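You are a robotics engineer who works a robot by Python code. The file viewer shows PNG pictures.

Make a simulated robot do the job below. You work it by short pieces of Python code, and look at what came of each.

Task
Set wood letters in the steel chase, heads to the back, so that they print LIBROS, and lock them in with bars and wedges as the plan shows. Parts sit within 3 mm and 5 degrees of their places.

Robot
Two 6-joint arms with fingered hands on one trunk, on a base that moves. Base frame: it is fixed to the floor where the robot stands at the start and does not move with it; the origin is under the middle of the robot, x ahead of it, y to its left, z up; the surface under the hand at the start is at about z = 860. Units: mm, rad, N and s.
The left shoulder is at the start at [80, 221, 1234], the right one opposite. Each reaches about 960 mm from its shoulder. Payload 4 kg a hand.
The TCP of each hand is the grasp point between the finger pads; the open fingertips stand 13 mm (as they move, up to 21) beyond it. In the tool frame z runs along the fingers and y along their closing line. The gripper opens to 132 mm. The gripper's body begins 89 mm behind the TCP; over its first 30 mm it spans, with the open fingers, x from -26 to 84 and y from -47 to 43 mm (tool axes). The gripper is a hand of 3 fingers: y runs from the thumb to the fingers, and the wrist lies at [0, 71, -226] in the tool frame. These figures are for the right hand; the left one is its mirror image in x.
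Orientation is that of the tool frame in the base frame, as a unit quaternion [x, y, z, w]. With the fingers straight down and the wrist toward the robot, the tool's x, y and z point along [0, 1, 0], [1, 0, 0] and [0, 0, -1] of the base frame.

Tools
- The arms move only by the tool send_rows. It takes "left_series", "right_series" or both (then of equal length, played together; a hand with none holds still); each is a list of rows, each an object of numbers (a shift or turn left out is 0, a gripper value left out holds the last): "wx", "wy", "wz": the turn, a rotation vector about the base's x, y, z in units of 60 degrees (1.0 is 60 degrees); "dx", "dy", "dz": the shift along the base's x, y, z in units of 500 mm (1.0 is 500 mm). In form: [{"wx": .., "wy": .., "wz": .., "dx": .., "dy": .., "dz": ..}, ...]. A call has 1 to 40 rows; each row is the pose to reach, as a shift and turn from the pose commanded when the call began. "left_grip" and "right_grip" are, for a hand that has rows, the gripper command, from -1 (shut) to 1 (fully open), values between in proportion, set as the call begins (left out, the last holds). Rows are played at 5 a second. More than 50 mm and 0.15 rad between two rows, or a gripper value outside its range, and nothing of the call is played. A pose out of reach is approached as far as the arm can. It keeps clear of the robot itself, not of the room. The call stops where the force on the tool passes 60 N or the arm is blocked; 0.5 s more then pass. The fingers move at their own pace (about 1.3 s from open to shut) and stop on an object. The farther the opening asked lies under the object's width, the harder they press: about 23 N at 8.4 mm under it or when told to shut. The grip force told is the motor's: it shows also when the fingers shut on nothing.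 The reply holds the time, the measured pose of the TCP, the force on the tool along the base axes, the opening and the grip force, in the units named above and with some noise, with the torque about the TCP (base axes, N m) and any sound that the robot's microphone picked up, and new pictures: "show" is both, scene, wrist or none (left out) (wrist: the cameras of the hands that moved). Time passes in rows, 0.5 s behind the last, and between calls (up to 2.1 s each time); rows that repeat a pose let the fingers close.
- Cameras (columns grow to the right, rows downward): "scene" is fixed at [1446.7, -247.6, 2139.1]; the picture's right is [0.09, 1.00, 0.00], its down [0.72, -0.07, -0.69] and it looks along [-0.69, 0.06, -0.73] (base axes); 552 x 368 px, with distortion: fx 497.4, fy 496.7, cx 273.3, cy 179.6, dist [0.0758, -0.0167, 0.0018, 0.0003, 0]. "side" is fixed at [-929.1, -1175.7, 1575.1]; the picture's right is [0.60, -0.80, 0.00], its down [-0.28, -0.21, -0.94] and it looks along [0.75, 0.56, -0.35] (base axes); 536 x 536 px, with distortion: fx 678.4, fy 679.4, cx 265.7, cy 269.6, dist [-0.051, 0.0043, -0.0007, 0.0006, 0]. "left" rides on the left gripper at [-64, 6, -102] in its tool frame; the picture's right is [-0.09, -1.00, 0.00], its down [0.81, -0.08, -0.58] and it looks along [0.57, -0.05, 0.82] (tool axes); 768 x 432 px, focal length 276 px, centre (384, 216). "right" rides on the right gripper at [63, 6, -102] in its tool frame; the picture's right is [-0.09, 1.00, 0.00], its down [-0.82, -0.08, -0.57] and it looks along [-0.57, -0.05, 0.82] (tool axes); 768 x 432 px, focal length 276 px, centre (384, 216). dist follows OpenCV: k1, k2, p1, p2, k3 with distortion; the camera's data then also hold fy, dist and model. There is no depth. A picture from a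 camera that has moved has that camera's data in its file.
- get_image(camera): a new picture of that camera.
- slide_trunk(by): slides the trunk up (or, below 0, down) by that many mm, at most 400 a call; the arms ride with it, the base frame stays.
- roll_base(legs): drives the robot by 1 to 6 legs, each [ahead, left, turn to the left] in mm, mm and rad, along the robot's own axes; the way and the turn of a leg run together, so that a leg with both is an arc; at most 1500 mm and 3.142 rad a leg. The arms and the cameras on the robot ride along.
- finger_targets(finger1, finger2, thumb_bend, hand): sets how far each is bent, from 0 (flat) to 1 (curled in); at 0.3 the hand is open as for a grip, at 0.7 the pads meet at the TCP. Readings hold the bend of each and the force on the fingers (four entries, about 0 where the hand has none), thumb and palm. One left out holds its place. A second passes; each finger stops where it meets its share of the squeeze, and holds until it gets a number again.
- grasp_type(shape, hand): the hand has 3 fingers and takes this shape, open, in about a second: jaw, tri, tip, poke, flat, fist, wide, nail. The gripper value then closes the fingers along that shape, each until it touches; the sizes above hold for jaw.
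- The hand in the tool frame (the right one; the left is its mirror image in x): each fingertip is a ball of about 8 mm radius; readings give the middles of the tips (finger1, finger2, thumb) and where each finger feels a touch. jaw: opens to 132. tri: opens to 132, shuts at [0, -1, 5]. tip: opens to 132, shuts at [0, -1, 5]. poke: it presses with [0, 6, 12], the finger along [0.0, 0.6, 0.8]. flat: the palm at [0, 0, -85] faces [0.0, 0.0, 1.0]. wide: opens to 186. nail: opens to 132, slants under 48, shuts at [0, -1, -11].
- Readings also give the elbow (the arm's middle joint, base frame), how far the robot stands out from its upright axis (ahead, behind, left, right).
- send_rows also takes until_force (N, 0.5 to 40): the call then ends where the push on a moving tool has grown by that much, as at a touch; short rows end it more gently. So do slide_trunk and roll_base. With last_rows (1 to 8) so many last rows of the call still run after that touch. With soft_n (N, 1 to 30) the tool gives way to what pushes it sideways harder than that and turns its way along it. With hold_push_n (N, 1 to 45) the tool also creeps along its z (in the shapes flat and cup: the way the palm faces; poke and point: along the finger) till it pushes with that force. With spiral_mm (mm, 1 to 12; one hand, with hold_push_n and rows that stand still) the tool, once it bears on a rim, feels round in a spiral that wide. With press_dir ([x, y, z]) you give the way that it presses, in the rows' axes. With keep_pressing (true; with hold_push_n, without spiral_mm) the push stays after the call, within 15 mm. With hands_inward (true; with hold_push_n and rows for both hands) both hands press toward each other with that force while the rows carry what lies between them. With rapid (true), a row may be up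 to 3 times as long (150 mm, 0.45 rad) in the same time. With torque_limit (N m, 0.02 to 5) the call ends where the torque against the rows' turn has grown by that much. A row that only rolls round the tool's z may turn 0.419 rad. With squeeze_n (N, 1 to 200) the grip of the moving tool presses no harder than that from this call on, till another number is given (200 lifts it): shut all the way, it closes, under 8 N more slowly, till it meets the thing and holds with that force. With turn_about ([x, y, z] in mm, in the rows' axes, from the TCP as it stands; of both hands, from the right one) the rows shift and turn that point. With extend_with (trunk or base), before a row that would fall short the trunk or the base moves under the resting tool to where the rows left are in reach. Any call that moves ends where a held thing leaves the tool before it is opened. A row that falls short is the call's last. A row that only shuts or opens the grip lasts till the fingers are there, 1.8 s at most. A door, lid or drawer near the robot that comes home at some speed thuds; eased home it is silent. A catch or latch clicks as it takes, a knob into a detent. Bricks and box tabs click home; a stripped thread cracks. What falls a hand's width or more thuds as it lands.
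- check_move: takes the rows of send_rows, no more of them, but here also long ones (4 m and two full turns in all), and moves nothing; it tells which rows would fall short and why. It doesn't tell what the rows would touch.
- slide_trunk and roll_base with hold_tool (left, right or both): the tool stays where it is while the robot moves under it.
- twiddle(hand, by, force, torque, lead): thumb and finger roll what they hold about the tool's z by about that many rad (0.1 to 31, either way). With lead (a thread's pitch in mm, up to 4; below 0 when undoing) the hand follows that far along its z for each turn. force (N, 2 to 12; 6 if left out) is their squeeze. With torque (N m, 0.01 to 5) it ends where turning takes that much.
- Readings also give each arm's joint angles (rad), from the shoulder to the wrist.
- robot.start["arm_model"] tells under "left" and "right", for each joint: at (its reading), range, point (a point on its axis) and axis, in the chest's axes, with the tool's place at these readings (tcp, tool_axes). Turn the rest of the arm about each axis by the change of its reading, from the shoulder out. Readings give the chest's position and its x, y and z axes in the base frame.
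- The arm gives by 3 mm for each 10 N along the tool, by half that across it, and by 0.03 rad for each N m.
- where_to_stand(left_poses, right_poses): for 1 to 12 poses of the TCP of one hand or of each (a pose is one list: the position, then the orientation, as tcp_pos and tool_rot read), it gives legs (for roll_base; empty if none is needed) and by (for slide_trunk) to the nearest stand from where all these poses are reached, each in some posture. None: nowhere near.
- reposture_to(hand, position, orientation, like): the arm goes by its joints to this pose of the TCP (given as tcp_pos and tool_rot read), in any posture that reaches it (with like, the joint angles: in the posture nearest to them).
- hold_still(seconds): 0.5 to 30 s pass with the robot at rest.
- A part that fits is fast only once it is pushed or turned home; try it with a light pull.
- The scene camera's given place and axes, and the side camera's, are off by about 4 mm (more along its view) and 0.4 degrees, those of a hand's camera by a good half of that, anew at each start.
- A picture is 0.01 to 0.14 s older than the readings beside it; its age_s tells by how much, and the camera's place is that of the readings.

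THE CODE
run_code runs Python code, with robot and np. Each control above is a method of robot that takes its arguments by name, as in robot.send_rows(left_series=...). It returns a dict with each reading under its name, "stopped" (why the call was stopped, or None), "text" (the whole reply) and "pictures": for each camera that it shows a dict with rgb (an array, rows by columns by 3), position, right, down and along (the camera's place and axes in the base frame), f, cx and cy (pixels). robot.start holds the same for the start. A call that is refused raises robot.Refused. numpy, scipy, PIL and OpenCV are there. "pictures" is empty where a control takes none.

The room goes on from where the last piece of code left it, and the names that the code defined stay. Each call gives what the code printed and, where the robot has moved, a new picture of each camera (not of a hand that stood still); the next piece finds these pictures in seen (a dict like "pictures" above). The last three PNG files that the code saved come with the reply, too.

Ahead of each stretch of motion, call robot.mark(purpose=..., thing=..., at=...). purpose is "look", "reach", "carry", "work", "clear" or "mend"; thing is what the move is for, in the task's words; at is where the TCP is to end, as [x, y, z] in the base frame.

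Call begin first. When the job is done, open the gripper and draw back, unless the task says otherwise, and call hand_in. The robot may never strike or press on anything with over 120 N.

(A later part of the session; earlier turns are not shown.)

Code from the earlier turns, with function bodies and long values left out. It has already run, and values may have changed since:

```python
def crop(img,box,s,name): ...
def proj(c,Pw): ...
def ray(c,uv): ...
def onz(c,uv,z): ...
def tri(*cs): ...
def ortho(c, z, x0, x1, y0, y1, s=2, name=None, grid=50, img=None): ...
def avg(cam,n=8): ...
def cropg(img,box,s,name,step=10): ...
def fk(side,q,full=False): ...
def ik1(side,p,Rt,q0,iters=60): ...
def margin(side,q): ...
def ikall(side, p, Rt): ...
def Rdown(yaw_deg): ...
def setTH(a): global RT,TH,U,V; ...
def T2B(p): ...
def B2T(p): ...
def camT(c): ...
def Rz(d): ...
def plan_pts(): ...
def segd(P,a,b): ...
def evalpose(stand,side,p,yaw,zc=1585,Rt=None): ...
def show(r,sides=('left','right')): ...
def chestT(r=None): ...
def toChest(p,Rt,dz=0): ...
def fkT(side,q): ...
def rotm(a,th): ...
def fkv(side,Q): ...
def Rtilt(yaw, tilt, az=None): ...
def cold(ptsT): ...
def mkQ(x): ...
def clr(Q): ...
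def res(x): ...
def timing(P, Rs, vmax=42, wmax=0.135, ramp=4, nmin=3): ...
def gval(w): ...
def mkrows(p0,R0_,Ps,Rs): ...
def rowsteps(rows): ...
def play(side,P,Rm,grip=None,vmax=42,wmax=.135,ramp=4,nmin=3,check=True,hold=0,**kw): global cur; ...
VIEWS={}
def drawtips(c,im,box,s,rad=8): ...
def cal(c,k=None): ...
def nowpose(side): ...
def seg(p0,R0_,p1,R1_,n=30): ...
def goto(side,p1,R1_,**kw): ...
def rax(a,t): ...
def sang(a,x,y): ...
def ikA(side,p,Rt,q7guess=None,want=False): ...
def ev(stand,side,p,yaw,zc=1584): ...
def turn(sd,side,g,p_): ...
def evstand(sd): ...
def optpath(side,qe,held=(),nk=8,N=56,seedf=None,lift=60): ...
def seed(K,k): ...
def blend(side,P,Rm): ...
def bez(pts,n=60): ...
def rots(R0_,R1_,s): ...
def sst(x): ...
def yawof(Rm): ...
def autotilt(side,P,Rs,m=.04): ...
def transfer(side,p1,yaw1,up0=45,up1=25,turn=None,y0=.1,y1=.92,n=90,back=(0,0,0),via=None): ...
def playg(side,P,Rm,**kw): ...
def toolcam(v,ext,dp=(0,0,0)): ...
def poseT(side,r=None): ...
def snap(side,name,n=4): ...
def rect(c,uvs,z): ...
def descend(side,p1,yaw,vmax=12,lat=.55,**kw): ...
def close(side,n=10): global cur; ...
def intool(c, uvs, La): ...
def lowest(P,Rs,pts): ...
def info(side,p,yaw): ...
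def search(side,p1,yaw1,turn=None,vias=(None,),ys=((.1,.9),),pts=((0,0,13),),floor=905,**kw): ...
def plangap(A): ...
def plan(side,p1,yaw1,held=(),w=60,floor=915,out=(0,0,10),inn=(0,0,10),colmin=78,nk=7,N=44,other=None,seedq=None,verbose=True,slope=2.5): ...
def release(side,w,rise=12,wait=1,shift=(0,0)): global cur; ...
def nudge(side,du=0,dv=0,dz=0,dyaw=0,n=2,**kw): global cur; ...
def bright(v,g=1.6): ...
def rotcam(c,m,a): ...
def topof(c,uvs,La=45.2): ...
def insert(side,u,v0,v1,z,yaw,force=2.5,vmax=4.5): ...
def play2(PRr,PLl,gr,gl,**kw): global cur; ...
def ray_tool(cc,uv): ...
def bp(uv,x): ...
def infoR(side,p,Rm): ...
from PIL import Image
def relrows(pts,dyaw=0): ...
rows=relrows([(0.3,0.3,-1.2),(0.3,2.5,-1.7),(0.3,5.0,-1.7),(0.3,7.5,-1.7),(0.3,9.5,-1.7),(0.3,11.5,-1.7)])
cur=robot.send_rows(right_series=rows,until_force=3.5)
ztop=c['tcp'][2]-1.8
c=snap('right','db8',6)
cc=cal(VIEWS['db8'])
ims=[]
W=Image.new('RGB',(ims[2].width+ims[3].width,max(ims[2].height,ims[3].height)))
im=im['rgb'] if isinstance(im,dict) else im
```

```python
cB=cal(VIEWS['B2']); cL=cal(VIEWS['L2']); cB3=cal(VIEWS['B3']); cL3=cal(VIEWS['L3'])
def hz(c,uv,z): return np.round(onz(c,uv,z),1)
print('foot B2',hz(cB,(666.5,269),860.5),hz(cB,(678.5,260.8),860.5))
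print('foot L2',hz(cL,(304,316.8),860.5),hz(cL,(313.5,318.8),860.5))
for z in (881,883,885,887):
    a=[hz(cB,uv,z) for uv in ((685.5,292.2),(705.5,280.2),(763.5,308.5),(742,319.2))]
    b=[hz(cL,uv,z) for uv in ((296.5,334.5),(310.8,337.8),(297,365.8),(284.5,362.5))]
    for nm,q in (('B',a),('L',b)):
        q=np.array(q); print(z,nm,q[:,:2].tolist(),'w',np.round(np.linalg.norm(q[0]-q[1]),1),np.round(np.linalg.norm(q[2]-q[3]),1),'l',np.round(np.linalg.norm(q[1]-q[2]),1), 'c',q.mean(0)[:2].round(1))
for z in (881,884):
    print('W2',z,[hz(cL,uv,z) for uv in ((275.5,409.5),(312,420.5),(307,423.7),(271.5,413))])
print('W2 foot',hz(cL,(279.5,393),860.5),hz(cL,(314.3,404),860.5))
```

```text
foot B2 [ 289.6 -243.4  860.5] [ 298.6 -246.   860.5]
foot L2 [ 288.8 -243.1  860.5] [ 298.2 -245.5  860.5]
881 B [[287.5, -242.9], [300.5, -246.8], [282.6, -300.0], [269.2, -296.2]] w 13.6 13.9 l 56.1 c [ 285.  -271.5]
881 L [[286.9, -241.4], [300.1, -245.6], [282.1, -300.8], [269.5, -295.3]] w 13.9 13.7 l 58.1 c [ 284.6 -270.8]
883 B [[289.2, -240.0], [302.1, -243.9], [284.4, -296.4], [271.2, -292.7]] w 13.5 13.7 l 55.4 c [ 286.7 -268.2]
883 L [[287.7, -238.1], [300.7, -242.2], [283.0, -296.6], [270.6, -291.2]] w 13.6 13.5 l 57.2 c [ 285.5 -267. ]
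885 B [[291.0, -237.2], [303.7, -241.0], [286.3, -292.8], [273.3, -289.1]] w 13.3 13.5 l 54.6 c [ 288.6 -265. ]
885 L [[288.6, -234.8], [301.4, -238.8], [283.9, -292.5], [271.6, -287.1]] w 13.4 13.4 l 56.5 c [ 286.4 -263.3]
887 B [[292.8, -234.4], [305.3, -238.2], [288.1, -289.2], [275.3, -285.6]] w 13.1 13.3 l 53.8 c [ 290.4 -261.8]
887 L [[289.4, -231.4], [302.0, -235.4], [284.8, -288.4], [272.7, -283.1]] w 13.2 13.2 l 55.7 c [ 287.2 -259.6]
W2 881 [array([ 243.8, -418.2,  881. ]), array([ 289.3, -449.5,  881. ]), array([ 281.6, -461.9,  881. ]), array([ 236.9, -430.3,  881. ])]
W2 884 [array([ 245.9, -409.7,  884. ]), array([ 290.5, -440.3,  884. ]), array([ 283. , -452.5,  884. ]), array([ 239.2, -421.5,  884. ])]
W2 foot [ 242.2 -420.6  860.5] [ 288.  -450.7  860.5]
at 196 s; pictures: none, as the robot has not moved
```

```python
for y in (-18.5,161.5): info('right',[284.8,-271.2,883],y)
for y in (56,236): info('right',[263,-440,883],y)
for y in (0,180): info('right',[301,25,910],y); info('right',[301,25,930],y)
for y in (90,270): info('right',[347,-100.5,910],y); info('right',[347,-100.5,930],y)
print(cur['right_joint angles'])
```

```text
right [284.8, -271.2, 883] -18.5 True [ 1.27 -0.37  1.72 -0.34 -1.97 -0.52] m 0.04 col 106
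right [284.8, -271.2, 883] 161.5 True [ 1.85 -0.62  1.86  0.74 -1.    1.72] m 0.02 col 187
right [263, -440, 883] 56 True [ 1.62 -0.25  1.63 -0.67 -1.06 -1.91] m 0.24 col 146
right [263, -440, 883] 236 True [ 1.95  0.01  1.38  0.44 -1.93  0.71] m -0.08 col 185
right [301, 25, 910] 0 True [-0.27 -0.37  1.8   0.47 -1.95  0.78] m 0.06 col 134
right [301, 25, 930] 0 True [-0.27 -0.38  1.87  0.49 -2.    0.81] m 0.01 col 134
right [301, 25, 910] 180 True [-0.91 -0.56  1.91 -0.72 -1.27 -1.59] m 0.59 col 237
right [301, 25, 930] 180 True [-0.91 -0.58  1.98 -0.71 -1.31 -1.63] m 0.57 col 240
right [347, -100.5, 910] 90 True [-0.13 -0.51  1.89 -0.58 -1.78 -0.99] m 0.23 col 122
right [347, -100.5, 930] 90 True [-0.13 -0.52  1.95 -0.59 -1.82 -1.02] m 0.19 col 122
right [347, -100.5, 910] 270 True [ 0.73 -0.57  1.92  0.66 -1.57  1.22] m 0.43 col 9
right [347, -100.5, 930] 270 True [ 0.73 -0.58  1.99  0.66 -1.62  1.25] m 0.39 col 5
[-0.087, -0.744, 0.0, 2.037, -0.508, -0.731, -2.325]
at 196 s; pictures: none, as the robot has not moved
```

```python
sc=seen['scene']; 
try:
    print('cyl',B2T(onz(sc,(122,168),860)), )
except Exception as e: print(e)
PP,RR=plan('right',[263,-440,907],55.5,w=60,out=(0,0,6),inn=(0,0,8),floor=908,slope=1)
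yw=np.degrees(np.unwrap(np.arctan2(RR[:,1,1],RR[:,0,1]))); lean=np.degrees(np.arccos(np.clip(-RR[:,2,2],-1,1)))
print(np.round(np.c_[PP,yw,lean][::8],0))
ok=play('right',PP,RR,grip=gval(34),vmax=38,check='only')
```

```text
cyl [ 347.78 -588.24  860.  ]
rows 20 len 495 rot 126 margins [0.24 0.4  0.51 2.19 0.73 0.68] col 78 plan 42 under floor 2.8 lean 8 top 946
[[348.0, -79.0, 927.0], [381.0, -97.0, 929.0], [417.0, -125.0, 923.0], [442.0, -166.0, 922.0], [437.0, -231.0, 924.0], [407.0, -292.0, 930.0], [361.0, -347.0, 944.0], [310.0, -399.0, 939.0], [263.0, -440.0, 907.0]]
[[ 348.  -79.  927. -180.    0.]
 [ 359.  -84.  931. -185.    1.]
 [ 376.  -95.  929. -193.    2.]
 [ 393. -106.  927. -201.    3.]
 [ 410. -118.  924. -209.    5.]
 [ 424. -132.  922. -217.    6.]
 [ 436. -149.  922. -225.    8.]
 [ 443. -172.  922. -232.    8.]
 [ 444. -198.  923. -240.    8.]
 [ 439. -227.  924. -247.    8.]
 [ 428. -255.  925. -254.    7.]
 [ 414. -282.  928. -261.    6.]
 [ 396. -308.  933. -267.    5.]
 [ 375. -332.  940. -274.    4.]
 [ 353. -356.  945. -281.    3.]
 [ 330. -379.  945. -287.    2.]
 [ 307. -402.  938. -293.    1.]
 [ 283. -424.  925. -300.    1.]
 [ 263. -440.  911. -305.    0.]]
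ok 21 (np.float64(36.3483309285967), np.float64(0.1298193098006968))
at 196 s; pictures: scene, side
```

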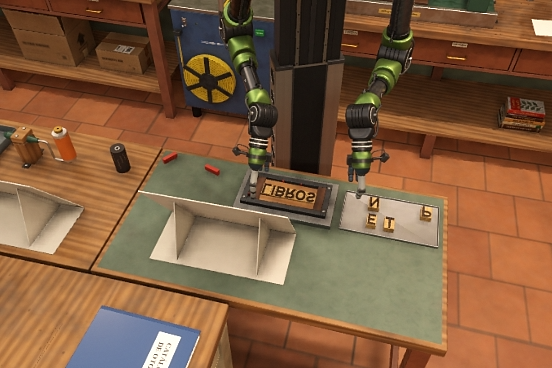

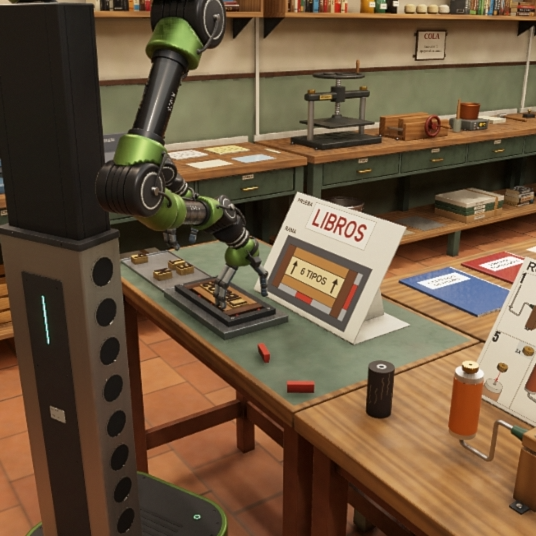

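```python
robot.mark(purpose="reach", thing="front wedge", at=T2B([263,-440,883]).tolist())
r=play('right',PP,RR,grip=gval(34),vmax=38)
c=snap('right','w0',5)
ortho(cal(VIEWS['w0']),881,215,315,-490,-390,9,'a.png',10)
```

```text
21 rows t 200.9 stopped None
right T [ 264.78 -439.16  907.1 ] yaw 55.5 z [-0.0, -0.002, -1.0] F [ 0.7  -0.17  0.2 ] w 35.1 g 0.1 q [1.627, -0.258, 0.0, 1.705, -0.644, -1.114, -1.953]
w0 pose [ 263.95 -439.86  906.84] yaw 55.59 lean [-0.06  0.03  0.  ] diff [-1.38 -1.16 -0.43]
at 201 s; pictures: scene, right, side, a.png
```

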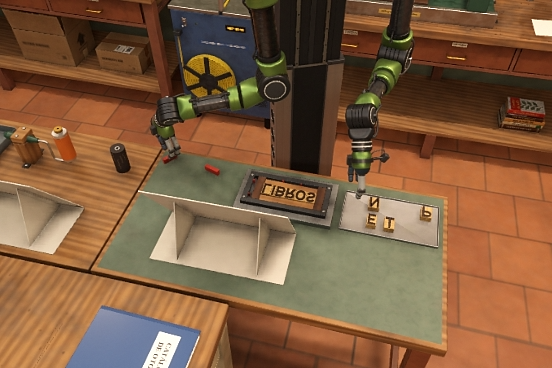

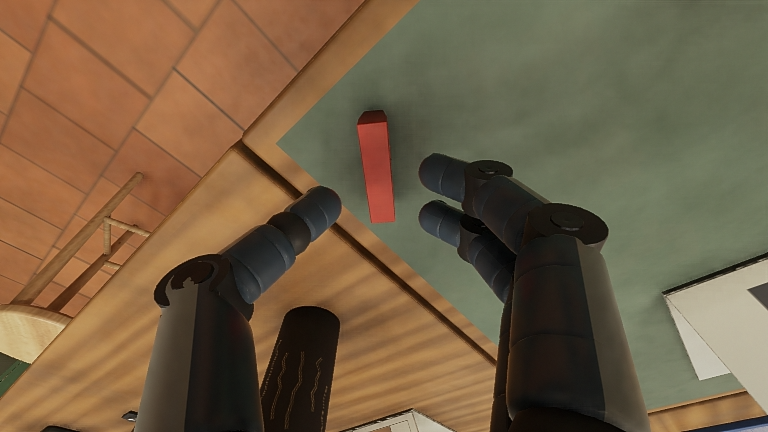

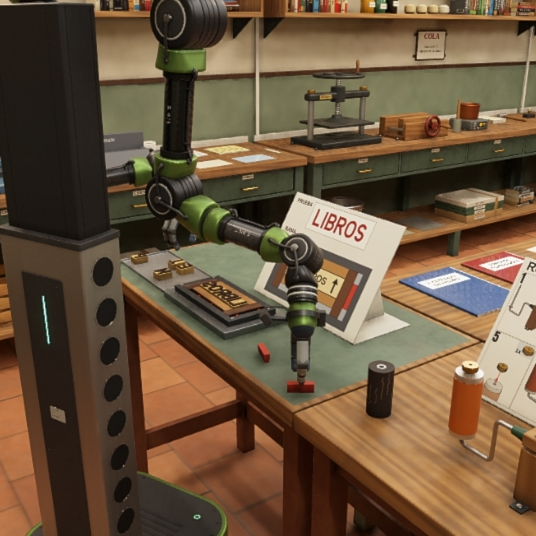

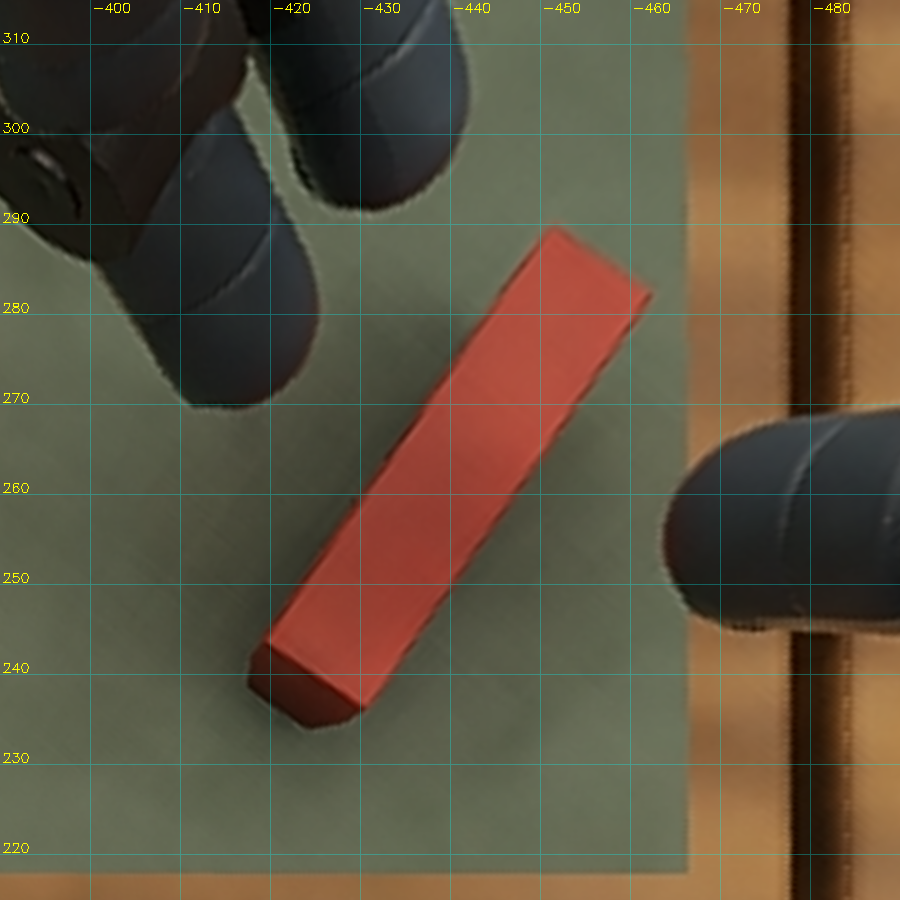

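```python
r=goto('right',[263.2,-440.9,882.6],Rdown(55.45),vmax=10,wmax=.06,ramp=2,until_force=5)
c=snap('right','w1',5)
ortho(cal(VIEWS['w1']),881,215,315,-490,-390,9,'a.png',10)
print(c['tips'])
```

```text
5 rows t 202.6 stopped None
right T [ 265.17 -442.63  882.3 ] yaw 55.6 z [-0.002, 0.0, -1.0] F [ 0.79 -0.14 -0.2 ] w 35.1 g 0.1 q [1.628, -0.236, 0.0, 1.611, -0.668, -1.054, -1.906]
w1 pose [ 264.57 -443.35  881.88] yaw 55.72 lean [-0.04  0.16  0.  ] diff [-1.01 -1.19 -0.7 ]
[[ 11.5  24.7   5.2]
 [-11.8  25.    4.6]
 [ -0.3 -25.5   3.8]]
at 203 s; pictures: scene, right, side, a.png
```

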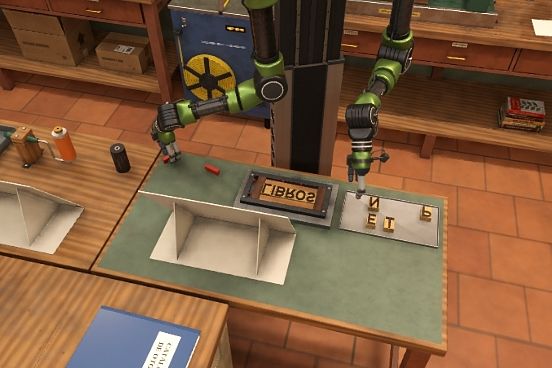

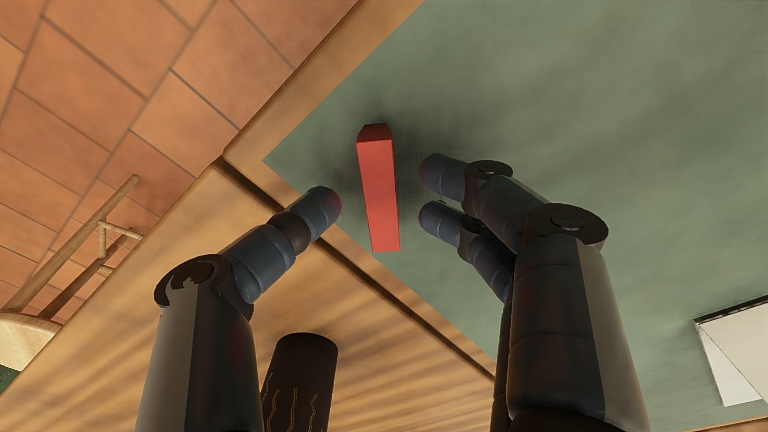

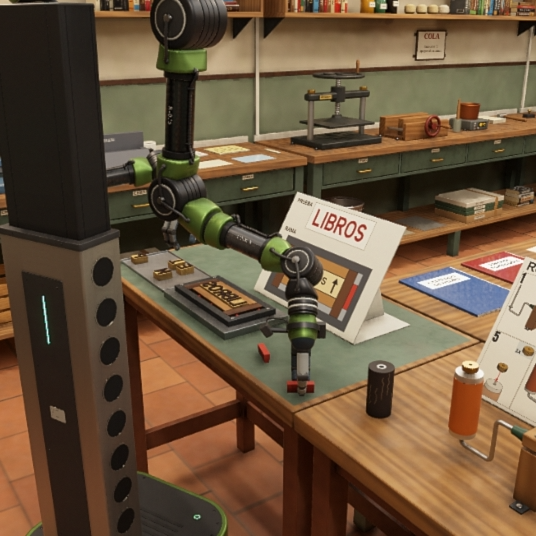

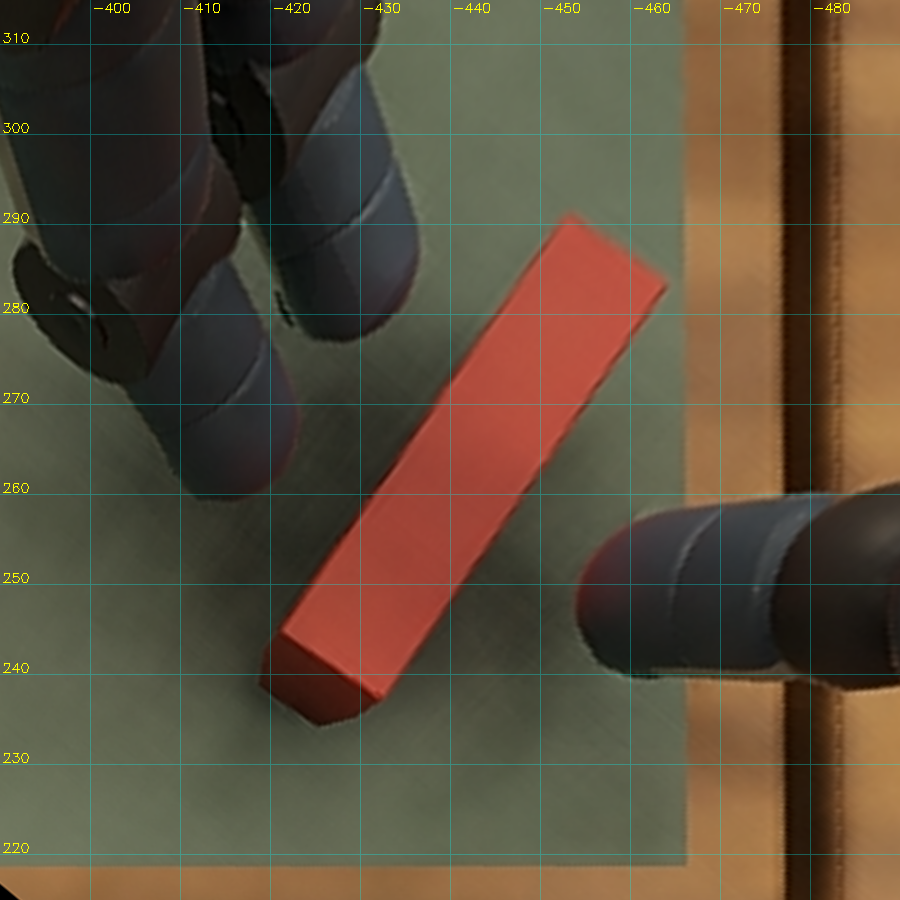

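```python
r=close('right',10)
c=snap('right','w2',4)
ortho(cal(VIEWS['w2']),881,215,315,-490,-390,9,'a.png',10)
HW=[(28,5,21.5),(-28,5,21.5),(28,-5,21.5),(-28,-5,21.5)]
PP,RR=plan('right',[300.6,25.5,924],180.0,held=HW,w=15,out=(0,0,12),inn=(0,0,6),floor=910,slope=0.6)
yw=np.degrees(np.unwrap(np.arctan2(RR[:,1,1],RR[:,0,1]))); lean=np.degrees(np.arccos(np.clip(-RR[:,2,2],-1,1)))
low=np.array([min((p+Rm@np.array(h))[2] for h in HW) for p,Rm in zip(PP,RR)])
print(np.round(np.c_[PP,yw,lean,low][::8],0))
ok=play('right',PP,RR,vmax=38,check='only')
```

```text
t 204.6 stopped None
right T [ 265.17 -442.63  882.2 ] yaw 55.6 z [-0.002, 0.0, -1.0] F [-0.73  0.27 -0.8 ] w 11.4 g 10.0 q [1.63, -0.236, 0.0, 1.611, -0.668, -1.052, -1.906]
[4.1, 4.1, 0.1, 0.0, 8.3, 0.0] [[12.0, 5.5, 4.8], [-11.5, 6.1, 5.1], [0.0, -8.2, 2.8]] [[11.7, 12.3, 5.2], [-12.1, 12.1, 5.2], [0.1, -14.3, 3.2]]
w2 pose [ 264.51 -443.39  881.79] yaw 55.72 lean [-0.06  0.16  0.  ] diff [-1.1  -1.26 -0.68]
rows 22 len 591 rot 126 margins [0.25 0.55 0.55 2.1  0.48 1.08] col 78 plan 58 under floor 1.1 lean 9 top 952
[[265.0, -443.0, 882.0], [303.0, -408.0, 927.0], [363.0, -337.0, 952.0], [409.0, -259.0, 938.0], [421.0, -182.0, 935.0], [399.0, -122.0, 935.0], [367.0, -70.0, 938.0], [334.0, -17.0, 937.0], [301.0, 26.0, 924.0]]
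[[ 265. -443.  882.   56.    0.  860.]
 [ 268. -440.  897.   56.    0.  875.]
 [ 297. -415.  921.   61.    1.  899.]
 [ 322. -387.  941.   67.    2.  919.]
 [ 347. -357.  951.   72.    3.  928.]
 [ 372. -324.  950.   77.    5.  926.]
 [ 395. -290.  943.   84.    7.  919.]
 [ 411. -255.  938.   90.    8.  913.]
 [ 420. -221.  936.   97.    9.  910.]
 [ 422. -190.  935.  104.    8.  910.]
 [ 417. -162.  935.  112.    7.  910.]
 [ 407. -136.  934.  120.    6.  910.]
 [ 394. -113.  935.  128.    4.  911.]
 [ 380.  -90.  936.  137.    3.  913.]
 [ 366.  -67.  938.  145.    2.  915.]
 [ 351.  -45.  938.  153.    2.  916.]
 [ 337.  -23.  937.  162.    1.  915.]
 [ 323.   -1.  935.  170.    1.  913.]
 [ 305.   20.  931.  178.    0.  909.]]
ok 23 (np.float64(36.565650908099755), np.float64(0.13044777177947559))
at 205 s; pictures: scene, right, side, a.png
```

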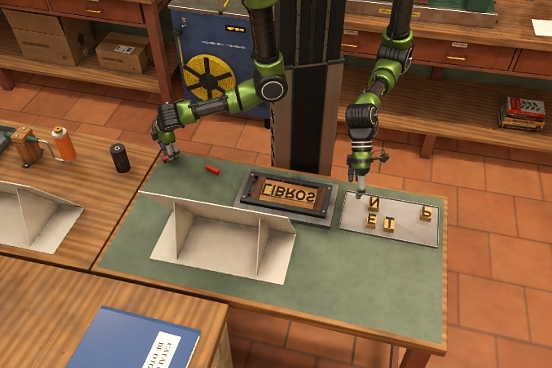

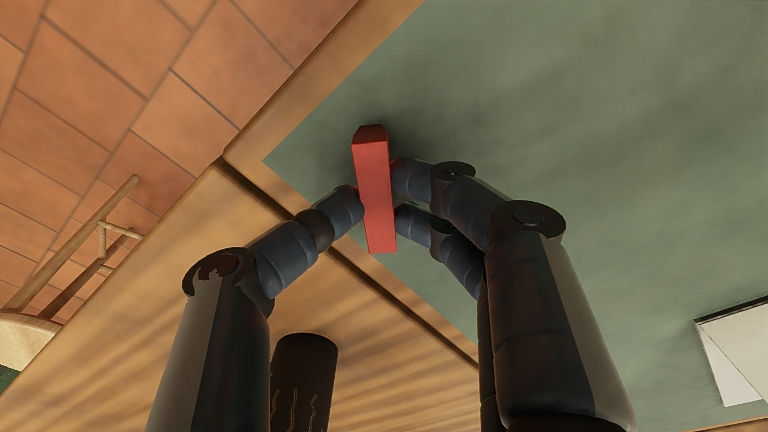

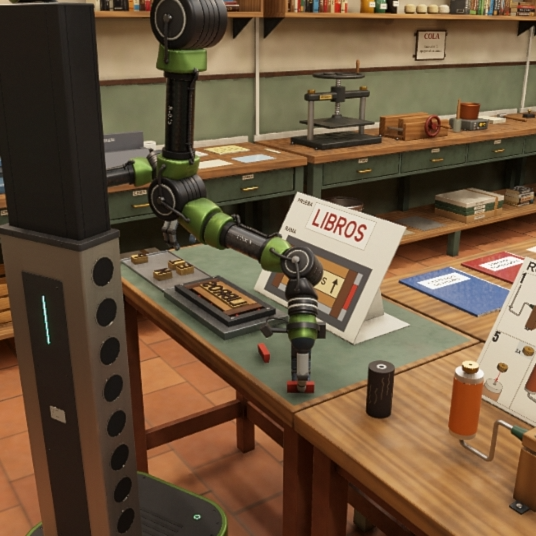

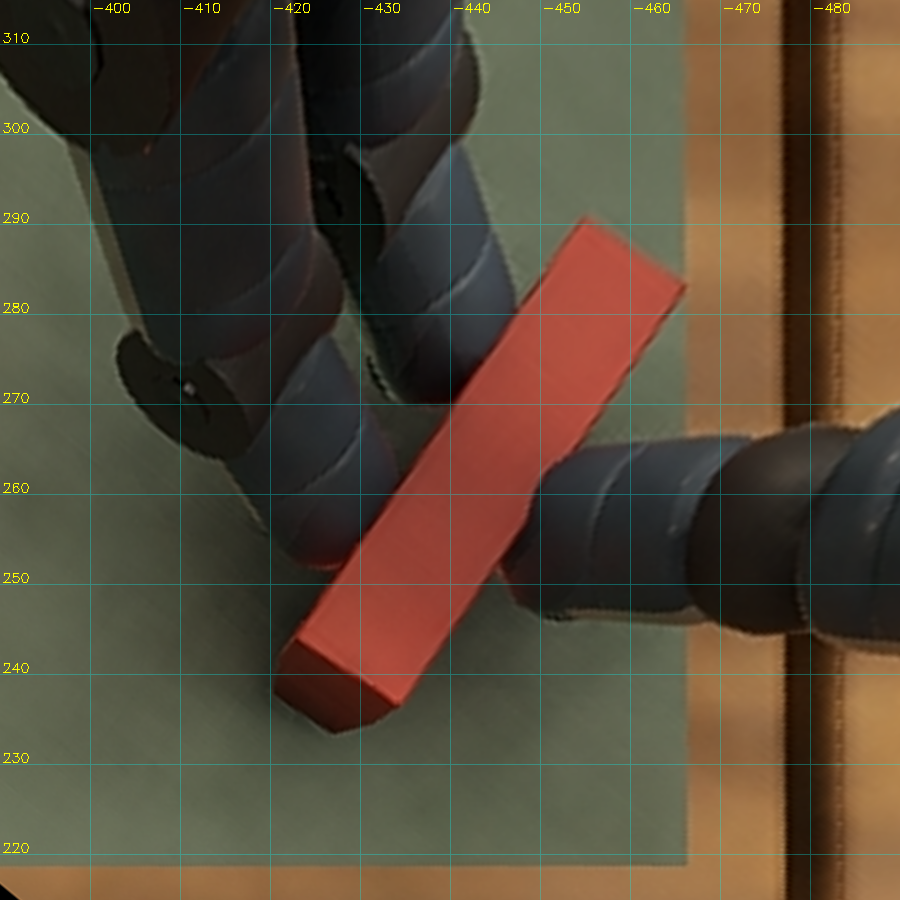

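```python
PP,RR=plan('right',[298.9,25.0,924],180.0,held=HW,w=15,out=(0,0,12),inn=(0,0,6),floor=910,slope=0.6)
def armpts(side,q):
    o=fkT(side,np.array(q)); pts=np.array(o[2]); 
    return np.vstack([pts,o[0]])
LP=armpts('left',cur['left_joint angles']); print(np.round(LP,0))
def dense(P): return np.vstack([np.linspace(a,b,12) for a,b in zip(P[:-1],P[1:])])
for i in (-60,-40,-20,-1):
    q=ikA('right',*toChest(PP[i],RR[i]))[0]
    RP=armpts('right',q)
    d=np.linalg.norm(dense(RP[2:])[:,None]-dense(LP[1:])[None],axis=2).min()
    print(np.round(PP[i]),np.round(q,2),round(d))
print(np.round(RP,0))
```

```text
rows 22 len 595 rot 126 margins [0.25 0.56 0.55 2.13 0.51 1.06] col 78 plan 56 under floor 1.1 lean 9 top 952
[[265.0, -443.0, 882.0], [303.0, -409.0, 927.0], [362.0, -340.0, 952.0], [408.0, -265.0, 940.0], [424.0, -187.0, 936.0], [402.0, -123.0, 935.0], [368.0, -70.0, 938.0], [333.0, -17.0, 937.0], [299.0, 25.0, 924.0]]
[[   5.  267. 1688.]
 [   5.  267. 1584.]
 [ -25.  273. 1476.]
 [ -58.  280. 1213.]
 [  53.  259. 1187.]
 [ 280.  217. 1211.]
 [ 323.  231. 1158.]
 [ 348.  240.  986.]]
[ 407. -132.  935.] [ 0.09 -0.46  0.    1.93 -0.72 -1.43 -1.74] 296
[370. -73. 938.] [-0.27 -0.57  0.    2.   -0.7  -1.37 -1.68] 247
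[333. -17. 937.] [-0.65 -0.6   0.    2.01 -0.7  -1.35 -1.64] 216
[299.  25. 924.] [-0.93 -0.57  0.    1.96 -0.71 -1.31 -1.6 ] 207
[[ 197. -131. 1687.]
 [ 197. -131. 1584.]
 [ 185. -191. 1489.]
 [ 164. -299. 1248.]
 [ 184. -200. 1191.]
 [ 228.   25. 1150.]
 [ 273.   25. 1096.]
 [ 299.   25.  924.]]
at 205 s; pictures: none, as the robot has not moved
```

```python
robot.mark(purpose="carry", thing="front wedge", at=T2B([299,25,911]).tolist())
r=play('right',PP,RR,vmax=38)
c=snap('right','w3',6)
cc=cal(VIEWS['w3'])
ztop=c['tcp'][2]-0.8; print(ztop, c['tips'], cur['right_finger forces'])
ortho(cc,ztop,270,340,-30,80,10,'a.png',10)
ortho(cc,897,270,340,-30,80,10,'b.png',10)
ortho(cc,ztop-20.5,270,340,-30,80,10,'c.png',10)
```

```text
22 rows t 209.4 stopped None
right T [297.94  26.01 923.8 ] yaw 180.0 z [0.0, -0.003, -1.0] F [0.19 0.07 0.  ] w 11.6 g 10.5 q [-0.937, -0.576, 0.0, 1.962, -0.712, -1.314, -1.59]
w3 pose [298.06  25.92 923.49] yaw -179.99 lean [-0.18  0.02  0.  ] diff [ 0.21 -0.15 -0.52]
922.6874769090316 [[ 11.7  12.3   5.2]
 [-12.1  12.1   5.2]
 [  0.1 -14.3   3.2]] [4.5, 4.3, 0.1, 0.0, 8.7, 0.1]
at 209 s; pictures: scene, right, side, a.png, b.png, c.png
```

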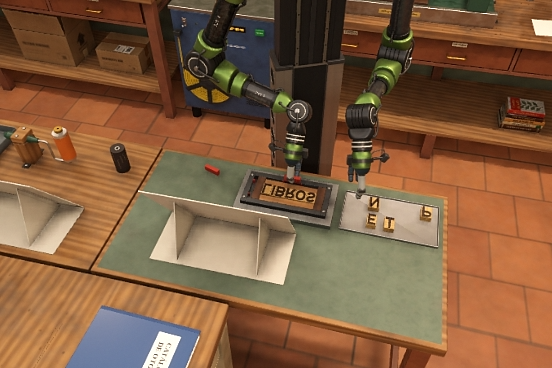

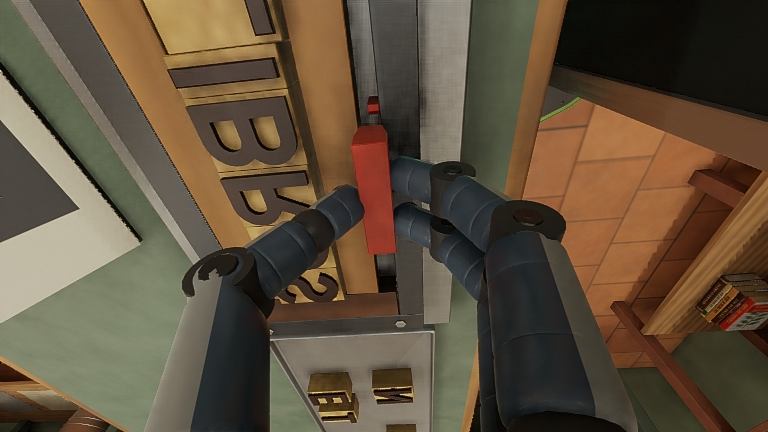

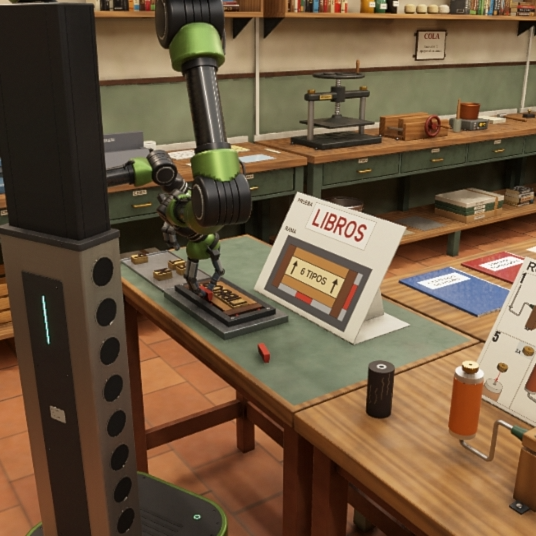

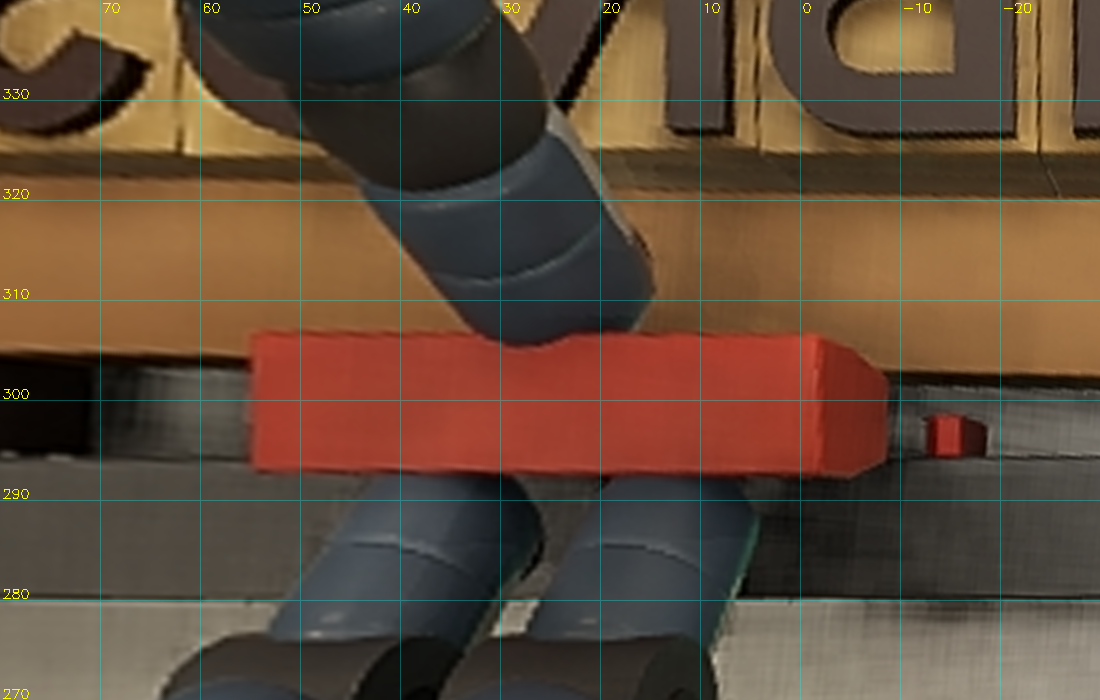

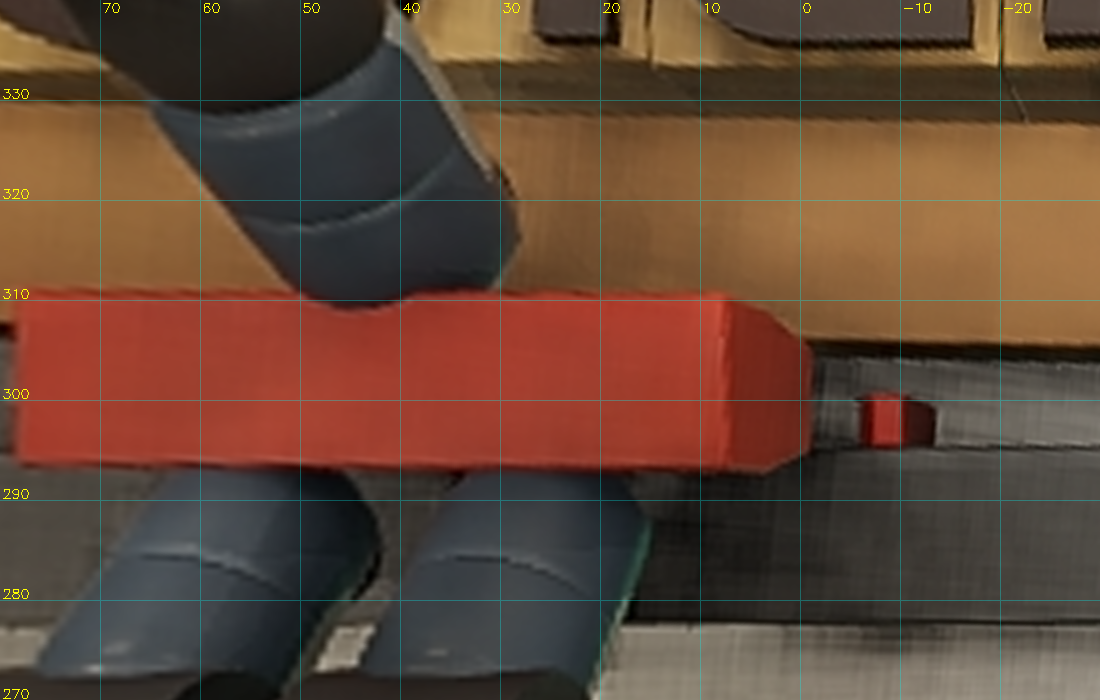

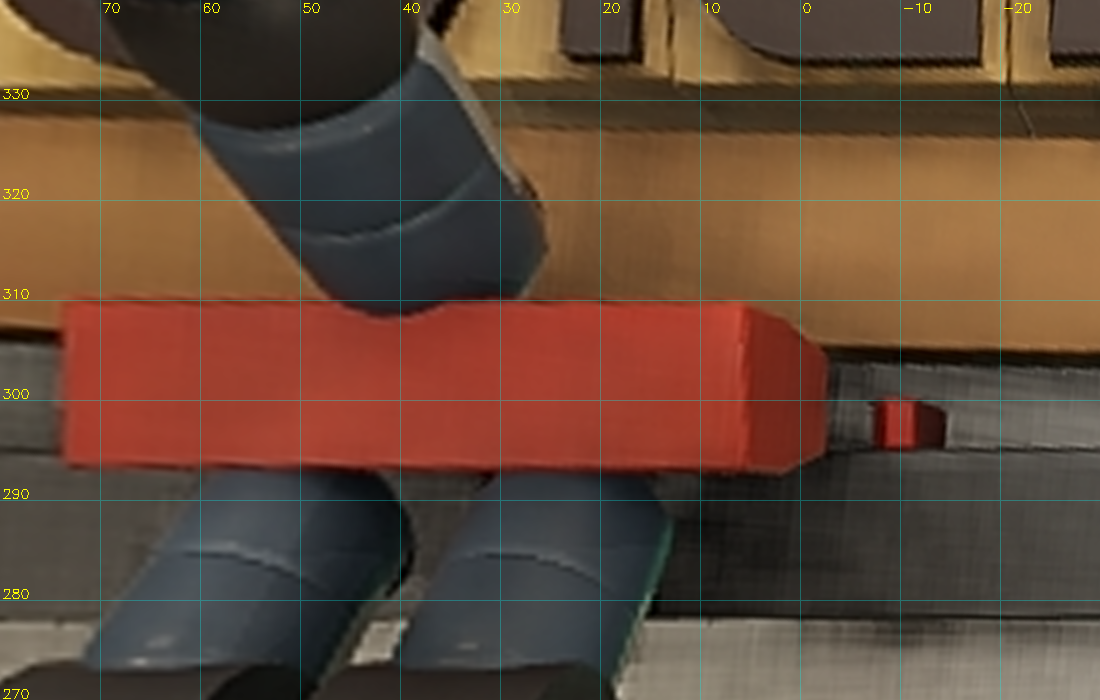

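```python
def relrows2(pts):
    rows=[]
    Bm=np.array([T2B(e)-T2B([0,0,0]) for e in np.eye(3)]).T
    for d in pts:
        b=Bm@np.array(d[:3],float); w=Bm@np.array(d[3:6],float) if len(d)>3 else np.zeros(3)
        rows.append(dict(dx=float(b[0]/500),dy=float(b[1]/500),dz=float(b[2]/500),wx=float(w[0]/60),wy=float(w[1]/60),wz=float(w[2]/60)))
    return rows
rows=relrows2([(1.0,-0.3,-0.5,-2,0,0),(1.3,-0.3,-1.8,-3.5,0,0),(1.3,-0.3,-3.6,-3.5,0,0),(1.3,-0.3,-5.6,-3.5,0,0),(1.4,-0.7,-7.8,-2.3,0,0),(1.6,-1.2,-10.0,-0.8,0,0),(1.8,-1.5,-12.0,0,0,0)])
cur=robot.send_rows(right_series=rows,until_force=3.5); show(cur,('right',))
c=snap('right','w4',6)
cc=cal(VIEWS['w4'])
ztop=c['tcp'][2]-0.8; print(ztop, c['tips'], cur['right_finger forces'], cur.get('right_touch'))
ortho(cc,ztop,270,340,-30,80,10,'a.png',10)
ortho(cc,897,270,340,-30,80,10,'b.png',10)
```

```text
t 211.6 stopped stopped in row 7 (right hand): the force on the tool changed by as much as was asked; the commanded pose now lies on the row's line, as far along as the tool got
right T [299.67  25.04 915.2 ] yaw 180.0 z [-0.002, -0.01, -1.0] F [ 0.14 -0.38  3.2 ] w 12.3 g 10.4 q [-0.932, -0.564, 0.0, 1.93, -0.716, -1.304, -1.588]
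w4 pose [299.83  25.56 915.23] yaw 179.96 lean [-0.65  0.08  0.  ] diff [0.27 0.88 0.05]
914.4321291716366 [[ 11.7  12.3   5.2]
 [-12.1  12.1   5.2]
 [  0.1 -14.3   3.2]] [5.4, 4.4, 0.0, 0.0, 9.3, 0.0] [[11.1, 6.0, 5.2], [-12.2, 6.0, 4.9], [-0.3, -7.3, 3.1]]
at 212 s; pictures: scene, right, side, a.png, b.png
```

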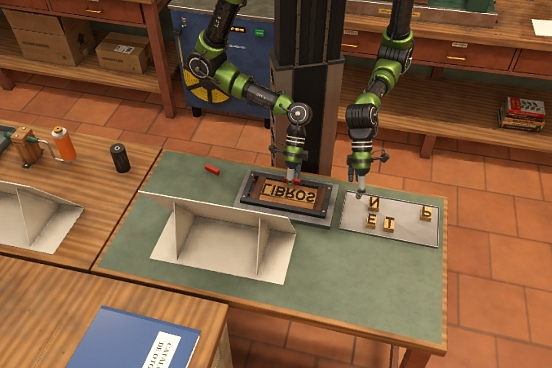

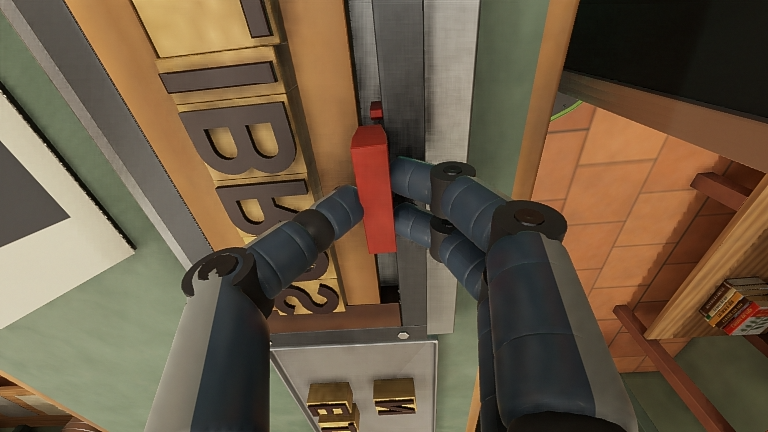

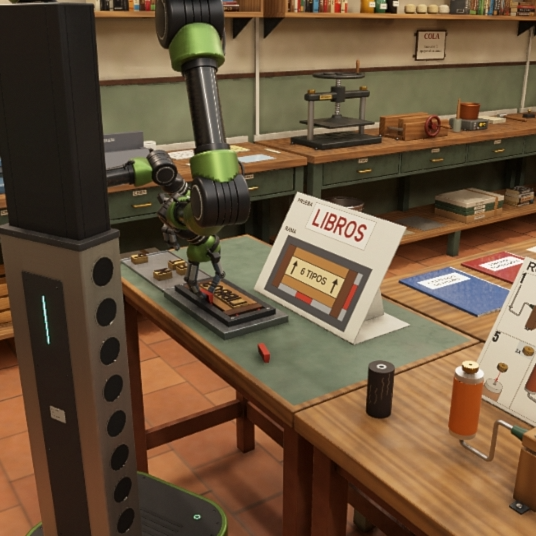

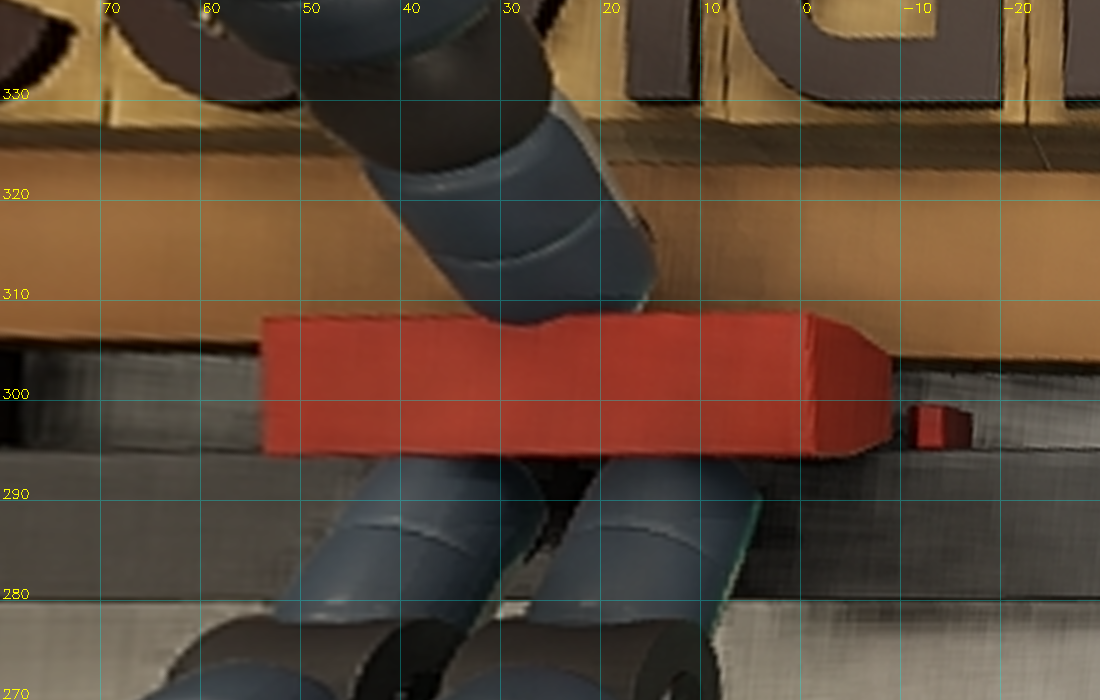

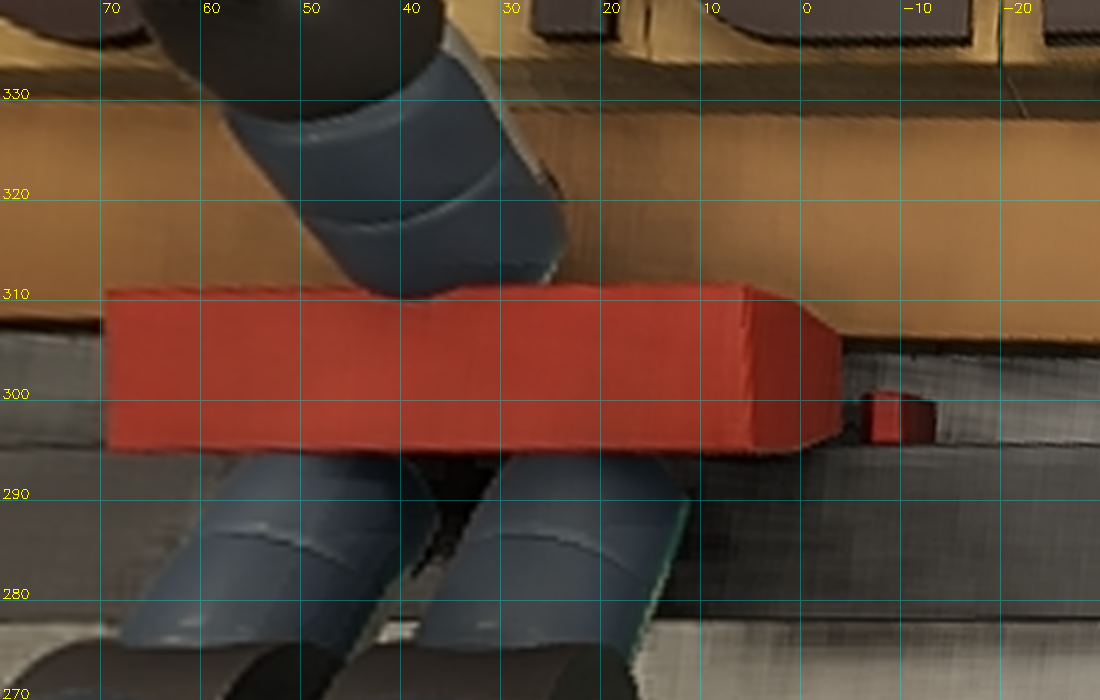

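```python
ims=[]
for k in ('w3','w4'):
    im=VIEWS[k]['rgb']; im=np.clip(255*(np.clip(im,0,255)/255.)**0.7,0,255).astype(np.uint8)
    cropg(im,(335,90,410,165),8,'t.png',10); a=Image.open('t.png').convert('RGB').copy()
    cropg(im,(345,225,420,300),8,'t.png',10); b=Image.open('t.png').convert('RGB').copy()
    ims.append(np.vstack([np.array(a),np.array(b)]))
Image.fromarray(np.hstack(ims)).save('a.png')
c=snap('left','lw4',6)
im=np.clip(255*(np.clip(c['rgb'],0,255)/255.)**0.7,0,255).astype(np.uint8)
cropg(im,(220,230,340,400),6,'b.png',10)
r=robot.hold_still(0.5) if False else None
print(cur['right_wrist_torque'],cur['right_wrist_force'])
```

```text
lw4 pose [350.64 239.98 984.63] yaw -162.15 lean [ 0.35 -0.06  0.  ] diff [ 1.3  -0.63 -0.28]
[-0.04, 0.01, 0.0] [0.0, -0.4, 3.2]
at 212 s; pictures: t.png, a.png, b.png
```

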